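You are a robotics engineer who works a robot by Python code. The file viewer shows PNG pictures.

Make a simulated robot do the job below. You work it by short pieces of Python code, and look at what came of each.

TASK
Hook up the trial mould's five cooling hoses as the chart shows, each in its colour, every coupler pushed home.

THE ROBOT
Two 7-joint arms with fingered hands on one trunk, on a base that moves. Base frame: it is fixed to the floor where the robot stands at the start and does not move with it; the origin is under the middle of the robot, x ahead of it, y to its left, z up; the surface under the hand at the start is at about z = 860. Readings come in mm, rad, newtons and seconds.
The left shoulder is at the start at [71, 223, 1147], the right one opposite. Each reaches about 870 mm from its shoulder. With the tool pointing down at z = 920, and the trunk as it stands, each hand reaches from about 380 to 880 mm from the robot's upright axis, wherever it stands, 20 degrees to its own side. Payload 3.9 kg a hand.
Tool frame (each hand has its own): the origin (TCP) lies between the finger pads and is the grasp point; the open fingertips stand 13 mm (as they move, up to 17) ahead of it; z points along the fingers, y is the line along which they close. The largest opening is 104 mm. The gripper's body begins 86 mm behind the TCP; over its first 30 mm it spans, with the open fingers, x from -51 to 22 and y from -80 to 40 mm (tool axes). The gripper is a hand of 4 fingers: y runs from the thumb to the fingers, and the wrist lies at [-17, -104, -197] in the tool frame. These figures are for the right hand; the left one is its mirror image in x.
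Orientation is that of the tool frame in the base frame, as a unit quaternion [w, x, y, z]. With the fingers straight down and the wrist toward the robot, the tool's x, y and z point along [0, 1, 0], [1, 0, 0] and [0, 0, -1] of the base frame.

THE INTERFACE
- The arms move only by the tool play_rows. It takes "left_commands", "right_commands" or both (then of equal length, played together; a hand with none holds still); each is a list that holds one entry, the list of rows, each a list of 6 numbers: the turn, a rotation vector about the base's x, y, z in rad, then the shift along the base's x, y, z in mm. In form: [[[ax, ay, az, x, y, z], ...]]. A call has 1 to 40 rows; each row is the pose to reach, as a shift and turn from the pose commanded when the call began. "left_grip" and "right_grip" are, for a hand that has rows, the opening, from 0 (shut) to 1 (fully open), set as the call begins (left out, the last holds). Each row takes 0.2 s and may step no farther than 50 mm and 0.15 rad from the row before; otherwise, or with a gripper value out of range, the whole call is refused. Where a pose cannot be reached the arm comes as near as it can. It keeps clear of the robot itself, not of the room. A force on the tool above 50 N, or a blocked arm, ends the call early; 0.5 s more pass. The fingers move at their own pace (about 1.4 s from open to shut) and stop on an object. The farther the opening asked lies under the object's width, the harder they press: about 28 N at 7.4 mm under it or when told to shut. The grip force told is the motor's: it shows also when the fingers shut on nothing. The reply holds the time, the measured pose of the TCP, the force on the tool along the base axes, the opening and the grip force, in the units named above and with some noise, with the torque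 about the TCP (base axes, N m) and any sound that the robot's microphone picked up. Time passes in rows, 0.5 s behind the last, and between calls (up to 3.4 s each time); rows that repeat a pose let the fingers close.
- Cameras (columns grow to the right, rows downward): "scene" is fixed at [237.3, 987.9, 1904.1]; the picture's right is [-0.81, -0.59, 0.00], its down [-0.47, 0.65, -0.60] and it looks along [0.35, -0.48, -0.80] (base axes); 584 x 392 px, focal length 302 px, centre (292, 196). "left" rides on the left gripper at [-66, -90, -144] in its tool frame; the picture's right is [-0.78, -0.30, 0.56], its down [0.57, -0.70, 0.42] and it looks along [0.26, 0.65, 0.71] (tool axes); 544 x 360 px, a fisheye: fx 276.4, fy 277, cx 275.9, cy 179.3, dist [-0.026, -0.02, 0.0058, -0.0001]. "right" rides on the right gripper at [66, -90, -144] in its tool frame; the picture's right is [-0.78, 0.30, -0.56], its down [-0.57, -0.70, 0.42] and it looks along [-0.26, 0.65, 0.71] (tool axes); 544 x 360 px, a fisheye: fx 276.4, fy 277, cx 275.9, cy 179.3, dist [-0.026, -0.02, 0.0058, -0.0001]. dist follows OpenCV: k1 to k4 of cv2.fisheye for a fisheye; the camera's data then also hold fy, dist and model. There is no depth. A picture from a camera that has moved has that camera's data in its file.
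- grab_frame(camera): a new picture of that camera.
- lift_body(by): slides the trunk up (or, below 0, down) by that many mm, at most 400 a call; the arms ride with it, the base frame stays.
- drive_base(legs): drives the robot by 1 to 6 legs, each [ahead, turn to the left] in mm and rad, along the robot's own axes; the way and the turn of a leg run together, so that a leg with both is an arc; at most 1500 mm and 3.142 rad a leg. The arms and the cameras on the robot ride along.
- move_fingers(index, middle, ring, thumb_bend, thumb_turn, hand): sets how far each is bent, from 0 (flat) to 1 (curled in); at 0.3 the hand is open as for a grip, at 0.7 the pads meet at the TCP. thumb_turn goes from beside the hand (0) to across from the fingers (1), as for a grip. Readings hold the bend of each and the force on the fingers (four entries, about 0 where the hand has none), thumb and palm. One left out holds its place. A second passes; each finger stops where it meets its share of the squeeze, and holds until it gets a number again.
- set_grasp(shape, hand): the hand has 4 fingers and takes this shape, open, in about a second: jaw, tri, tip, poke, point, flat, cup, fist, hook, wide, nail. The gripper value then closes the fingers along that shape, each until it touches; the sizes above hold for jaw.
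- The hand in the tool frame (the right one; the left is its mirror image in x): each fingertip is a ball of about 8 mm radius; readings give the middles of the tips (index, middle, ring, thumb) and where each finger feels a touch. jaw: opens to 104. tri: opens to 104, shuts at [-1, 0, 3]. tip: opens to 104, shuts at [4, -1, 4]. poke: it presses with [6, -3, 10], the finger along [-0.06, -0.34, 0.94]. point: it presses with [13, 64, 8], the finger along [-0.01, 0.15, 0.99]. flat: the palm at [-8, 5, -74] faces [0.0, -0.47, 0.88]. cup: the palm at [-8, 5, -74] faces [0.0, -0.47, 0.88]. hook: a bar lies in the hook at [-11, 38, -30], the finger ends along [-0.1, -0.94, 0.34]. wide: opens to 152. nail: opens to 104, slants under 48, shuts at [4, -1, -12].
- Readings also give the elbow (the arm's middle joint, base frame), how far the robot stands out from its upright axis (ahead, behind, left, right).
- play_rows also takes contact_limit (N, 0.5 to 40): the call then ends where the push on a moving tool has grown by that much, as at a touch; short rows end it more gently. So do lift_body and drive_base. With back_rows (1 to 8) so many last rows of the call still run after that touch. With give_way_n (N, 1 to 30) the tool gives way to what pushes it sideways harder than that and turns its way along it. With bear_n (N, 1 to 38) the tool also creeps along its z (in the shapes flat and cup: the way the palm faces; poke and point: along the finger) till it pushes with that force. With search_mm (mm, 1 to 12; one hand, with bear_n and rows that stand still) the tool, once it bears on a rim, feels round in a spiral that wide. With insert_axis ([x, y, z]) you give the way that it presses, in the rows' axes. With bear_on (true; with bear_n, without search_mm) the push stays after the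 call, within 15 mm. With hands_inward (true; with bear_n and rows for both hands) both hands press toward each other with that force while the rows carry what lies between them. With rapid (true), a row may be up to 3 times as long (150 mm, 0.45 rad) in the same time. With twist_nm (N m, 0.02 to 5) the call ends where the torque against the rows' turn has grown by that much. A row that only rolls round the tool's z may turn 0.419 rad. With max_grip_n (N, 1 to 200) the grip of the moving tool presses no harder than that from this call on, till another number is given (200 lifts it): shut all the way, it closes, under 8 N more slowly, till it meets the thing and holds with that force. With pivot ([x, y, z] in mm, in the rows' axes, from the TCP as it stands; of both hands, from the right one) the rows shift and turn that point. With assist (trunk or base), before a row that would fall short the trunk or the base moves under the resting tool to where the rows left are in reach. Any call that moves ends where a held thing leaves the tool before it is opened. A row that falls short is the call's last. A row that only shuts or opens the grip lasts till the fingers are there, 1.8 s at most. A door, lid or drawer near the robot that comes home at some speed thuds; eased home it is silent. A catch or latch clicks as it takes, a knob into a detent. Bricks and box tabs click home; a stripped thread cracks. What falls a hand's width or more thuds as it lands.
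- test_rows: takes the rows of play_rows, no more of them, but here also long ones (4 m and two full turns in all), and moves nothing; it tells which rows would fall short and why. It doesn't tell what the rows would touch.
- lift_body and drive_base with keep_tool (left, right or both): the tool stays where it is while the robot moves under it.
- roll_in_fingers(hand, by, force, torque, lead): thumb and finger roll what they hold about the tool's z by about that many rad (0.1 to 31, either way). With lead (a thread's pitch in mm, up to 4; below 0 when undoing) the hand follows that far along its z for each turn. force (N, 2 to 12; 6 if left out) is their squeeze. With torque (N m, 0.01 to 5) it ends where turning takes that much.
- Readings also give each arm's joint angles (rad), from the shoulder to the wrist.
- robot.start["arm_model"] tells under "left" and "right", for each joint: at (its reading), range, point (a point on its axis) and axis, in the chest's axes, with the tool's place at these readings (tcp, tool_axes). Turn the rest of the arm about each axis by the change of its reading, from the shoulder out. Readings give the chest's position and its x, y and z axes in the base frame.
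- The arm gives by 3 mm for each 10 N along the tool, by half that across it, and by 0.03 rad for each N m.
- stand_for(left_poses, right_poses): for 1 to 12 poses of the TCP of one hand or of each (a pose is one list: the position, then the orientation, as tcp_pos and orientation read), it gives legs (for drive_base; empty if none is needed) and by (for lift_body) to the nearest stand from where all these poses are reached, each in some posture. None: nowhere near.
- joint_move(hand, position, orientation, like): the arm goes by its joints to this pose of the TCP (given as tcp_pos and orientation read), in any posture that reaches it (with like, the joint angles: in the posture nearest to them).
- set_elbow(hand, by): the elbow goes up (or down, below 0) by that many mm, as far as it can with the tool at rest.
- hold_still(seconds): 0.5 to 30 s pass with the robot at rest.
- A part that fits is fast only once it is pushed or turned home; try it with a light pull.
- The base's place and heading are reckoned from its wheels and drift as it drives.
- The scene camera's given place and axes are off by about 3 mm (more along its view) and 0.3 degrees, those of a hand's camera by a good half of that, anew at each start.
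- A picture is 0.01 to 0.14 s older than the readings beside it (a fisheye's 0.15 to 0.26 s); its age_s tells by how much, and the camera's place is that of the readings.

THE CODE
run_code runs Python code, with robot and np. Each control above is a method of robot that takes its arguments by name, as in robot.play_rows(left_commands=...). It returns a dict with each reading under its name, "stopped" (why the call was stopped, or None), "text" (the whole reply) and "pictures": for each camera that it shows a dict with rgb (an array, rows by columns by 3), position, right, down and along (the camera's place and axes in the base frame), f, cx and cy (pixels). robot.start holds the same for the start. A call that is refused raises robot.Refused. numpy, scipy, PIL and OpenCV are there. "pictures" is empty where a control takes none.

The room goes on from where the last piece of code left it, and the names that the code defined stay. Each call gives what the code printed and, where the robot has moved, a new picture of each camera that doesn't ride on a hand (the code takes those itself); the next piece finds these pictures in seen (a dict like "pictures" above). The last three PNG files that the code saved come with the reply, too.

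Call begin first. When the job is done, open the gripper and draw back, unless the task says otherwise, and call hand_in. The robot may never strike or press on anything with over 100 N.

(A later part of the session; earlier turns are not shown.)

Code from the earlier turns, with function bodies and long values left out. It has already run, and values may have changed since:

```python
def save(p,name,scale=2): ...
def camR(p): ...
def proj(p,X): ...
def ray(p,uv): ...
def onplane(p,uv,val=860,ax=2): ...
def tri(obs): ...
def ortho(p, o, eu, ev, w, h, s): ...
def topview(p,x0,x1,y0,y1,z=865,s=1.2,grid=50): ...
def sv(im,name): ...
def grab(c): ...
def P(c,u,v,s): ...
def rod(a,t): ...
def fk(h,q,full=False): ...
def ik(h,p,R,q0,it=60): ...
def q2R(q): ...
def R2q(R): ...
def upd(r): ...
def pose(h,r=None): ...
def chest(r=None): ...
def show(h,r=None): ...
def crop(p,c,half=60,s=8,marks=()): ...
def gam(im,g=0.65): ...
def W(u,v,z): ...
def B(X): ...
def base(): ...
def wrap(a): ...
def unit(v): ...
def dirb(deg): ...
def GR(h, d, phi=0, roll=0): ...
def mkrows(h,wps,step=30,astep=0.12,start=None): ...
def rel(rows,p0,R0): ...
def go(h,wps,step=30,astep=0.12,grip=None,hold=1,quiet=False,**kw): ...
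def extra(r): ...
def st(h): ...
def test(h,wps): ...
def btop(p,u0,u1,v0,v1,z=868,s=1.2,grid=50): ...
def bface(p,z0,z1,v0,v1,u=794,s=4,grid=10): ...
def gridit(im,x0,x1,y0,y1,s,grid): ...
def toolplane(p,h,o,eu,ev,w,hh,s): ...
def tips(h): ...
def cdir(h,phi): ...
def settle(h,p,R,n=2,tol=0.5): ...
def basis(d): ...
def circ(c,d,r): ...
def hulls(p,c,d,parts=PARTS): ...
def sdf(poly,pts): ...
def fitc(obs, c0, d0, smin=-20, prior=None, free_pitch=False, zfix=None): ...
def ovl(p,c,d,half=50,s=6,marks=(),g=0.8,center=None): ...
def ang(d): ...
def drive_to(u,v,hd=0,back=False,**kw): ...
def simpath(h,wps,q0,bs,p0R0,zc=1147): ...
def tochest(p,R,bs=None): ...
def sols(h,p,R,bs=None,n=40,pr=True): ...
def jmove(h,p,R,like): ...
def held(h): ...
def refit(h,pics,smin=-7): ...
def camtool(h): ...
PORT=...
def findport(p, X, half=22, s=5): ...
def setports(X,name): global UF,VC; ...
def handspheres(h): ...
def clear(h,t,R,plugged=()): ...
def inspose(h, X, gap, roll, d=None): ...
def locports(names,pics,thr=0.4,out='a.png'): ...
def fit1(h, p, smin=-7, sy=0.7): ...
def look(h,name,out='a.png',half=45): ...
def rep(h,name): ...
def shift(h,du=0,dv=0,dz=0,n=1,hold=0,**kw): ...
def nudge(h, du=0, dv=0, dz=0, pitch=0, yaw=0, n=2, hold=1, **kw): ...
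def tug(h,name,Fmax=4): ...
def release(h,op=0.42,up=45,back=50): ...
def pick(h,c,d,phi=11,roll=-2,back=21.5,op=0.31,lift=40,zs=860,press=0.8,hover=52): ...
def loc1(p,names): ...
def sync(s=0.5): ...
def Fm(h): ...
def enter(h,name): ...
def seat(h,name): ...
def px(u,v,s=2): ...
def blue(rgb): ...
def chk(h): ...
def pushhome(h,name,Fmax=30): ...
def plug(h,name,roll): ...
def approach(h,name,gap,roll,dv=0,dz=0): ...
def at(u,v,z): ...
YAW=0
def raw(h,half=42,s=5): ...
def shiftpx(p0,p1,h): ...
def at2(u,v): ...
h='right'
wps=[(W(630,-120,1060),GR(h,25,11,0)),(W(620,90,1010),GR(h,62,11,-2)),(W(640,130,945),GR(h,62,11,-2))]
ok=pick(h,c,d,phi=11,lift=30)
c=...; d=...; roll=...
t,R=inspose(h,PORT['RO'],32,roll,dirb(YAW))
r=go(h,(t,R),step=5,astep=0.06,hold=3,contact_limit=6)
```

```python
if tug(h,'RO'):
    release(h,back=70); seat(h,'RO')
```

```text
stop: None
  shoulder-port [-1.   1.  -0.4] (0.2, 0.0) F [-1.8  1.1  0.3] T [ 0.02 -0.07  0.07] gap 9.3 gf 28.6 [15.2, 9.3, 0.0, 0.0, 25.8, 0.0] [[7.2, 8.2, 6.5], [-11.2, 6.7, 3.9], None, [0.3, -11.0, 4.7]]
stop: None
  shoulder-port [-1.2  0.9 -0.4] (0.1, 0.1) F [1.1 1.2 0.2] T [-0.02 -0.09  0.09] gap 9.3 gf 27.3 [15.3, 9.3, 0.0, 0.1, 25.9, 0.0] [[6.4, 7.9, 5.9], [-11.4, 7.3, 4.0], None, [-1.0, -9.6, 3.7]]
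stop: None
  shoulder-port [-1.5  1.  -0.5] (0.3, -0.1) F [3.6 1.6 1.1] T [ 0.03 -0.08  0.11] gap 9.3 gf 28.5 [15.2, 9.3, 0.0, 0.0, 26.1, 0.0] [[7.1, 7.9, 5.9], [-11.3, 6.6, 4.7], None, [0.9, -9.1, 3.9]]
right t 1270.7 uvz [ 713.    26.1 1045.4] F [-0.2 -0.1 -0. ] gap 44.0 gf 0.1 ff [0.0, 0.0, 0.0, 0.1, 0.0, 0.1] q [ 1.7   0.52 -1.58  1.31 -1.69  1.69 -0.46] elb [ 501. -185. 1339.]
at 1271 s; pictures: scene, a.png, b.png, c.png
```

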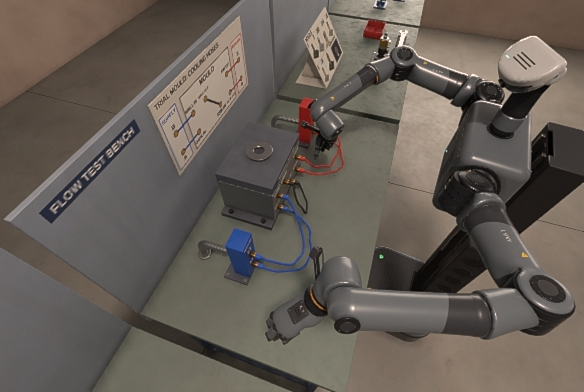

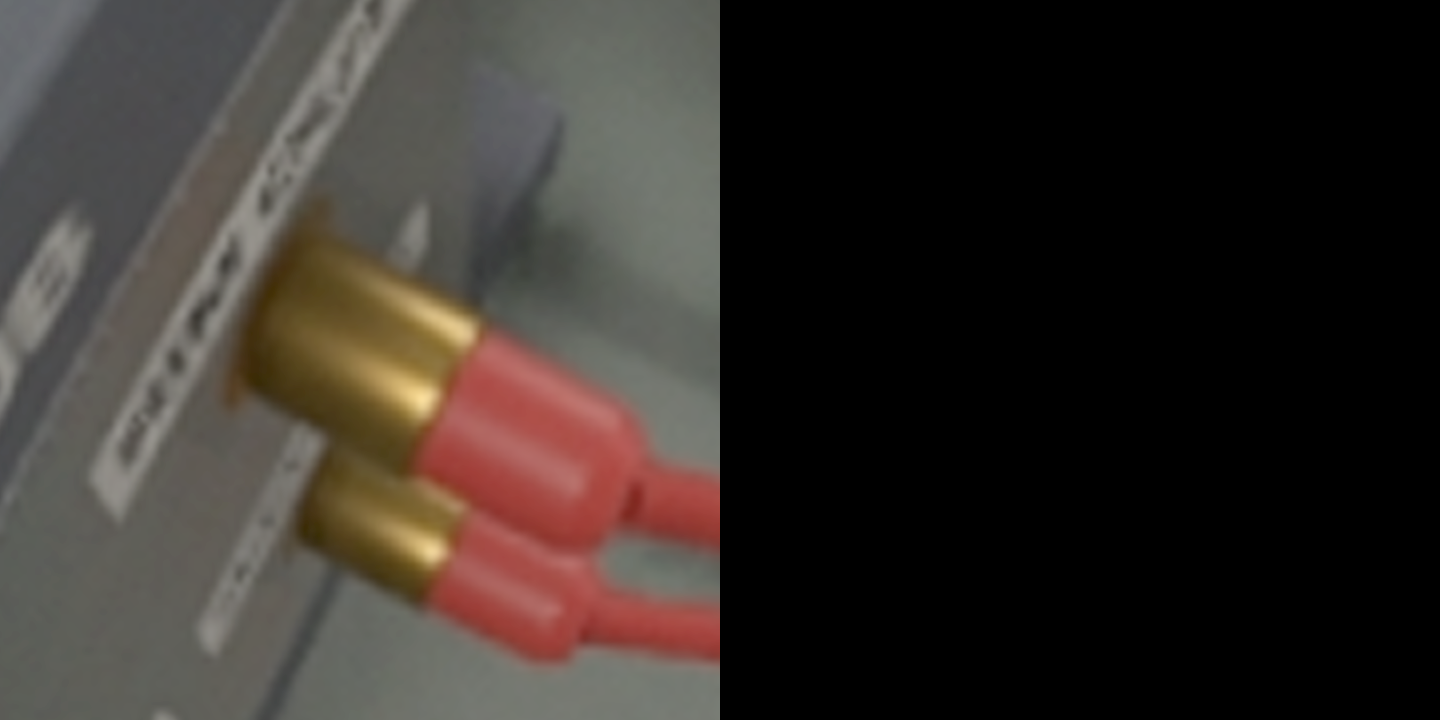

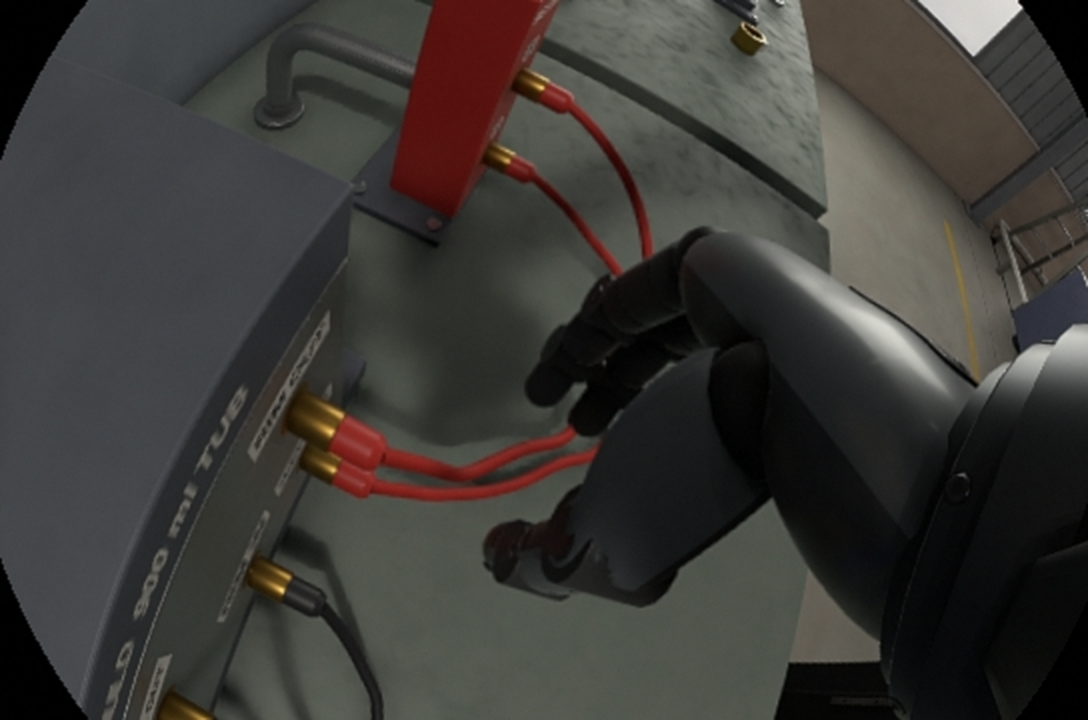

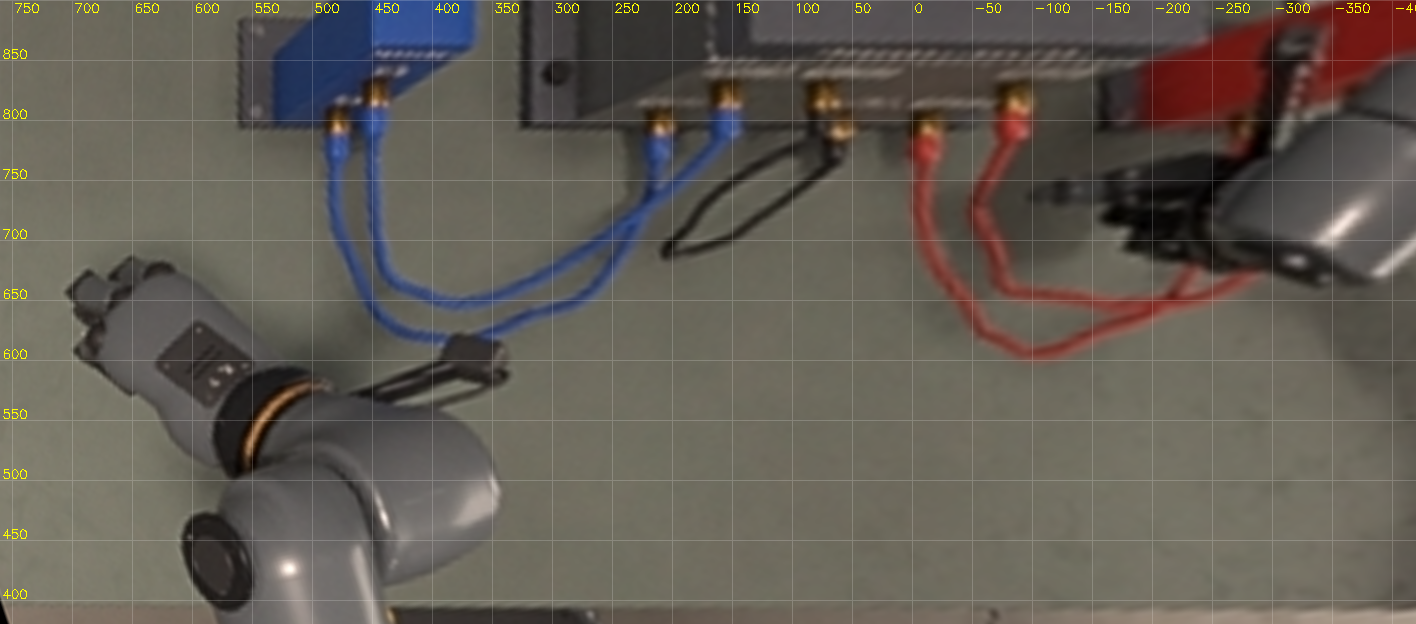

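```python
h='right'
wps=[(W(620,0,1090),GR(h,30,5,0)),(W(600,100,1040),GR(h,75,0,-10))]
r=test(h,wps)
if 'every row' in r['text']:
    go(h,wps,step=25,hold=3,contact_limit=8); sync(); save(grab(h),'a.png')
    wps=[(W(680,100,1200),GR(h,75,0,-40))]; r=test(h,wps)
    if 'every row' in r['text']:
        go(h,wps,step=25,hold=3,contact_limit=8); sync(); save(grab(h),'b.png')
h='left'
wps=[(W(680,520,1080),GR(h,-5,10,0))]; r=test(h,wps)
if 'every row' in r['text']:
    go(h,wps,step=25,hold=3,contact_limit=8); sync(); save(grab(h),'c.png')
```

```text
every row is in reach
right fingertips at the last pose, as now bent (base frame): [[573.0, 284.0, 1042.0], [574.0, 264.0, 1042.0], [528.0, 244.0, 1093.0], [513.0, 273.0, 1032.0]]
right t 1280.3 uvz [ 599.5   99.1 1041.1] F [ 0.5  0.2 -0.1] gap 44.0 gf 0.0 ff [0.0, 0.0, 0.0, 0.1, 0.1, 0.0] q [ 1.89  0.53 -1.66  1.98 -2.1   1.48 -1.06] elb [ 489. -174. 1395.]
every row is in reach
right fingertips at the last pose, as now bent (base frame): [[645.0, 309.0, 1216.0], [646.0, 289.0, 1216.0], [581.0, 267.0, 1236.0], [598.0, 298.0, 1177.0]]
right t 1288.8 uvz [ 680.9  101.9 1200.8] F [-0.1 -0.3  0.1] gap 44.0 gf 0.1 ff [0.0, 0.1, 0.0, 0.1, 0.1, 0.0] q [ 2.17  0.54 -1.66  1.94 -2.3   1.65 -1.09] elb [ 453. -150. 1466.]
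every row is in reach
left fingertips at the last pose, as now bent (base frame): [[498.0, 728.0, 1077.0], [479.0, 724.0, 1074.0], [458.0, 685.0, 1128.0], [501.0, 672.0, 1077.0]]
left t 1298.3 uvz [ 680.   520.6 1080.9] F [0.  0.1 0.1] gap 37.7 gf 0.1 ff [0.0, 0.1, 0.0, 0.0, 0.0, 0.2] q [ 1.55  1.88 -1.68  1.92 -1.99  1.46 -1.08] elb [ 329.  567. 1375.]
at 1299 s; pictures: scene, a.png, b.png, c.png
```

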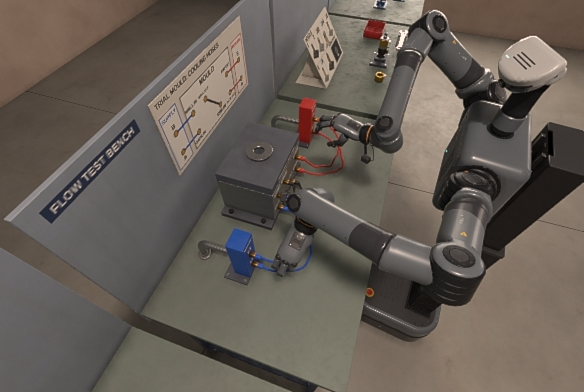

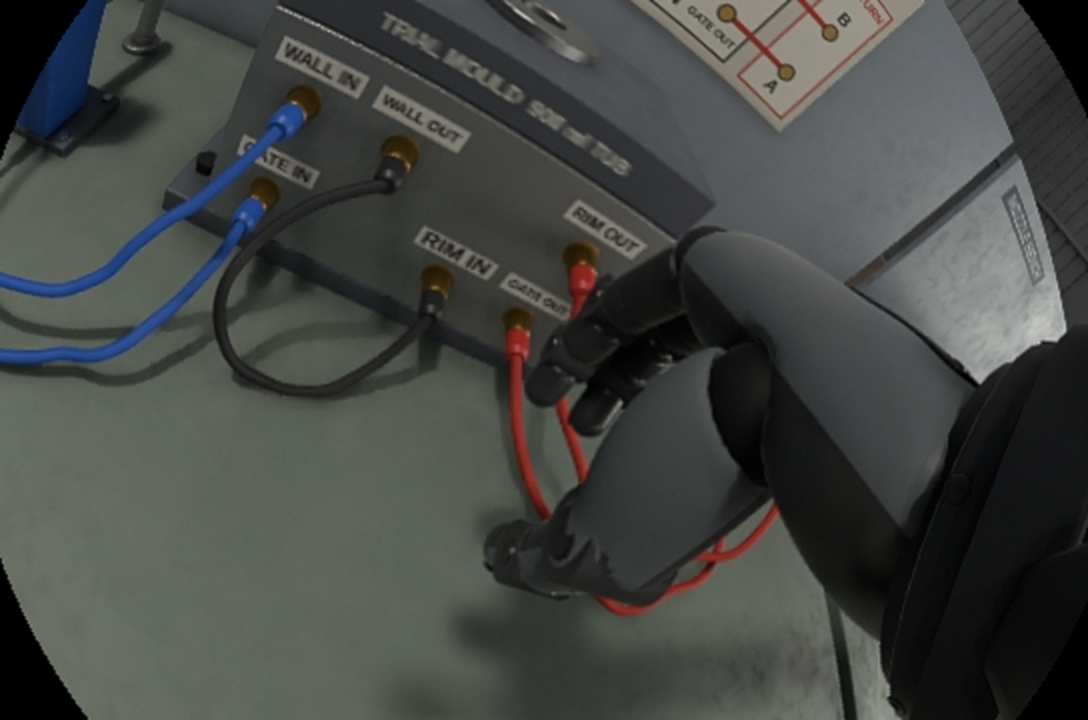

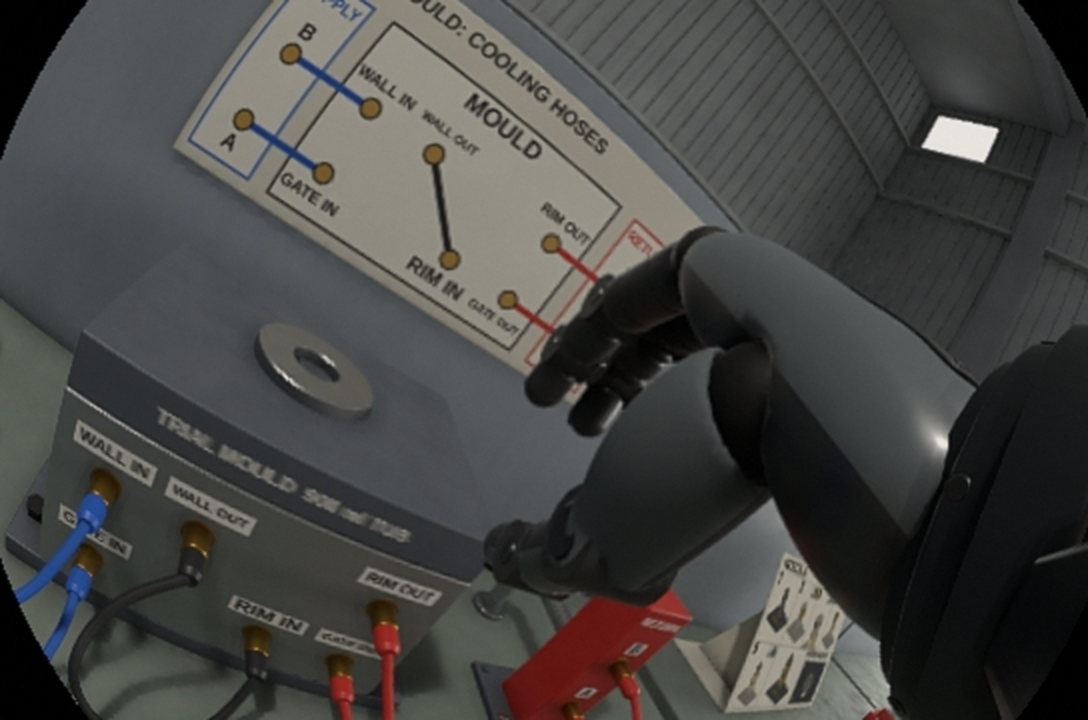

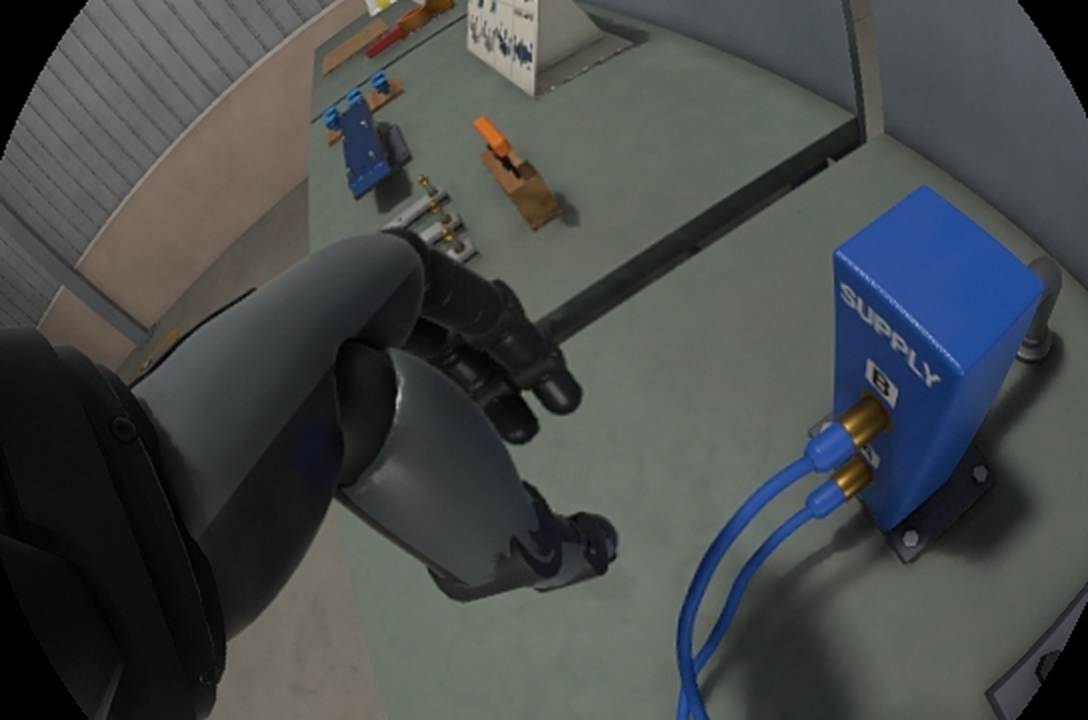

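```python
for h,wps in (('right',[(W(640,-100,1200),GR('right',55,0,-10)),(W(600,-350,1200),GR('right',35,0,0))]),('left',[(W(620,560,1200),GR('left',-20,0,0))])):
    r=test(h,wps)
    if 'every row' in r['text']: go(h,wps,step=25,hold=4,grip=1.0)
r=upd(robot.drive_base(legs=[[-250,0]])); print(r['stopped']); extra(r)
sync(3); st('left'); st('right')
p=grab('scene'); save(p,'a.png'); sv(btop(p,380,900,-420,760,868,1.2),'c.png')
```

```text
every row is in reach
right fingertips at the last pose, as now bent (base frame): [[706.0, -168.0, 1195.0], [694.0, -184.0, 1195.0], [653.0, -176.0, 1253.0], [652.0, -137.0, 1196.0]]
right t 1303.7 uvz [ 599.1 -350.2 1199.1] F [ 0.1 -0.7  0. ] gap 96.2 gf 0.1 ff [0.0, 0.1, 0.0, 0.1, 0.0, 0.1] q [ 1.94  1.89 -1.71  1.99 -1.83  1.48 -1.84] elb [ 210. -407. 1390.]
every row is in reach
left fingertips at the last pose, as now bent (base frame): [[436.0, 746.0, 1195.0], [416.0, 747.0, 1195.0], [396.0, 714.0, 1253.0], [424.0, 692.0, 1196.0]]
left t 1305.9 uvz [ 619.   560.2 1197.7] F [-0.1 -0.   0.3] gap 102.9 gf 0.1 ff [0.0, 0.0, 0.0, 0.0, 0.0, 0.0] q [ 1.75  2.18 -1.56  1.96 -1.89  1.65 -1.74] elb [ 244.  575. 1369.]
None
left t 1311.4 uvz [ 373.9  586.9 1200. ] F [-0.1 -0.2 -0.2] gap 102.9 gf 0.1 ff [0.0, 0.0, 0.0, 0.0, 0.0, 0.0] q [ 1.75  2.18 -1.56  1.96 -1.89  1.65 -1.74] elb [  -1.  601. 1368.]
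right t 1311.4 uvz [ 350.1 -323.2 1199.1] F [ 0.1  0.1 -0.1] gap 96.2 gf 0.1 ff [0.0, 0.0, 0.0, 0.0, 0.0, 0.0] q [ 1.95  1.88 -1.7   1.98 -1.82  1.49 -1.85] elb [ -37. -380. 1387.]
at 1312 s; pictures: scene, a.png, c.png
```

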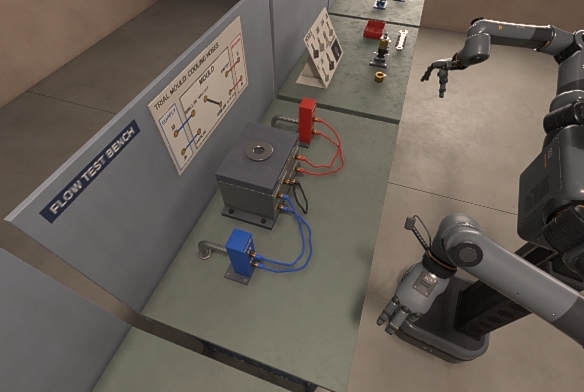

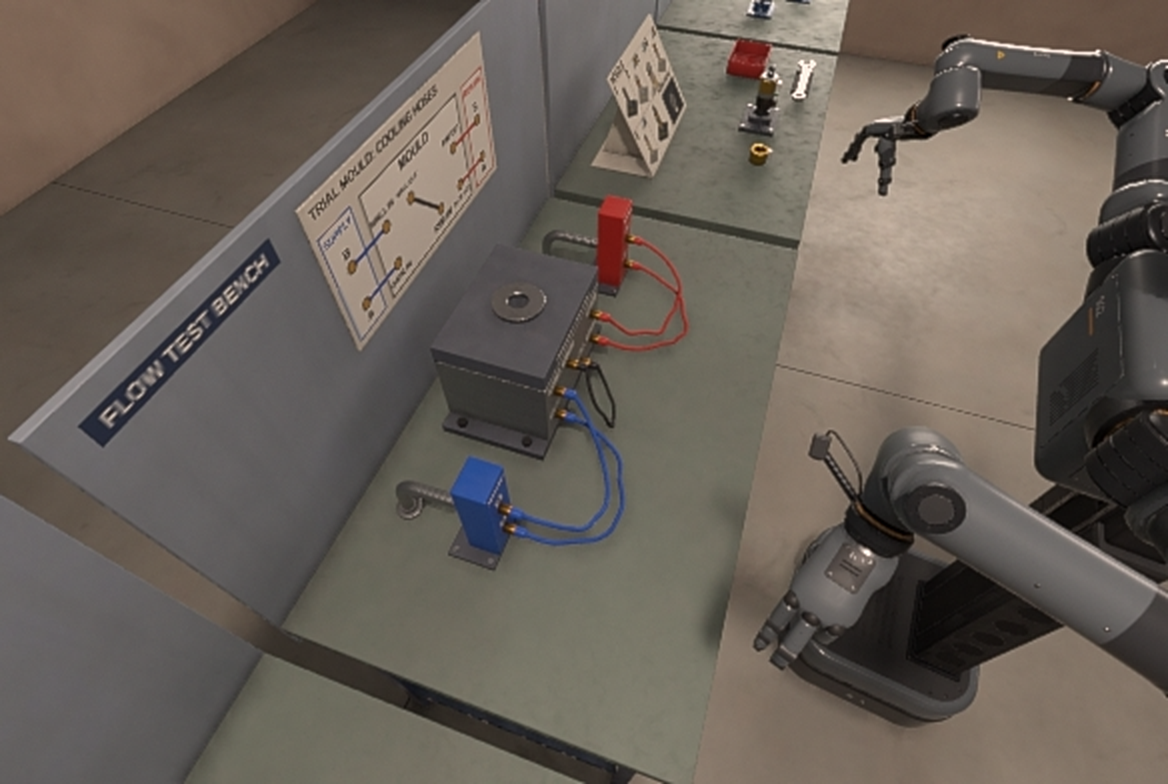

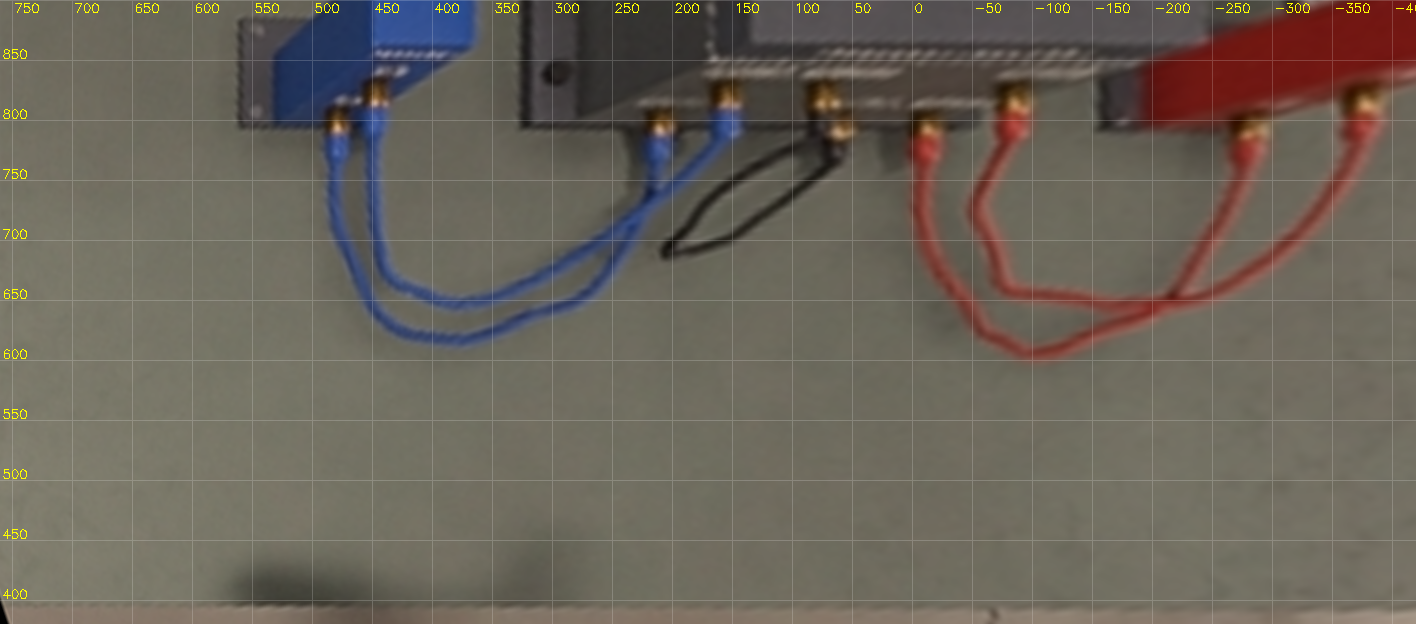

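Request:
hand_in()

```text
Handed in.
```

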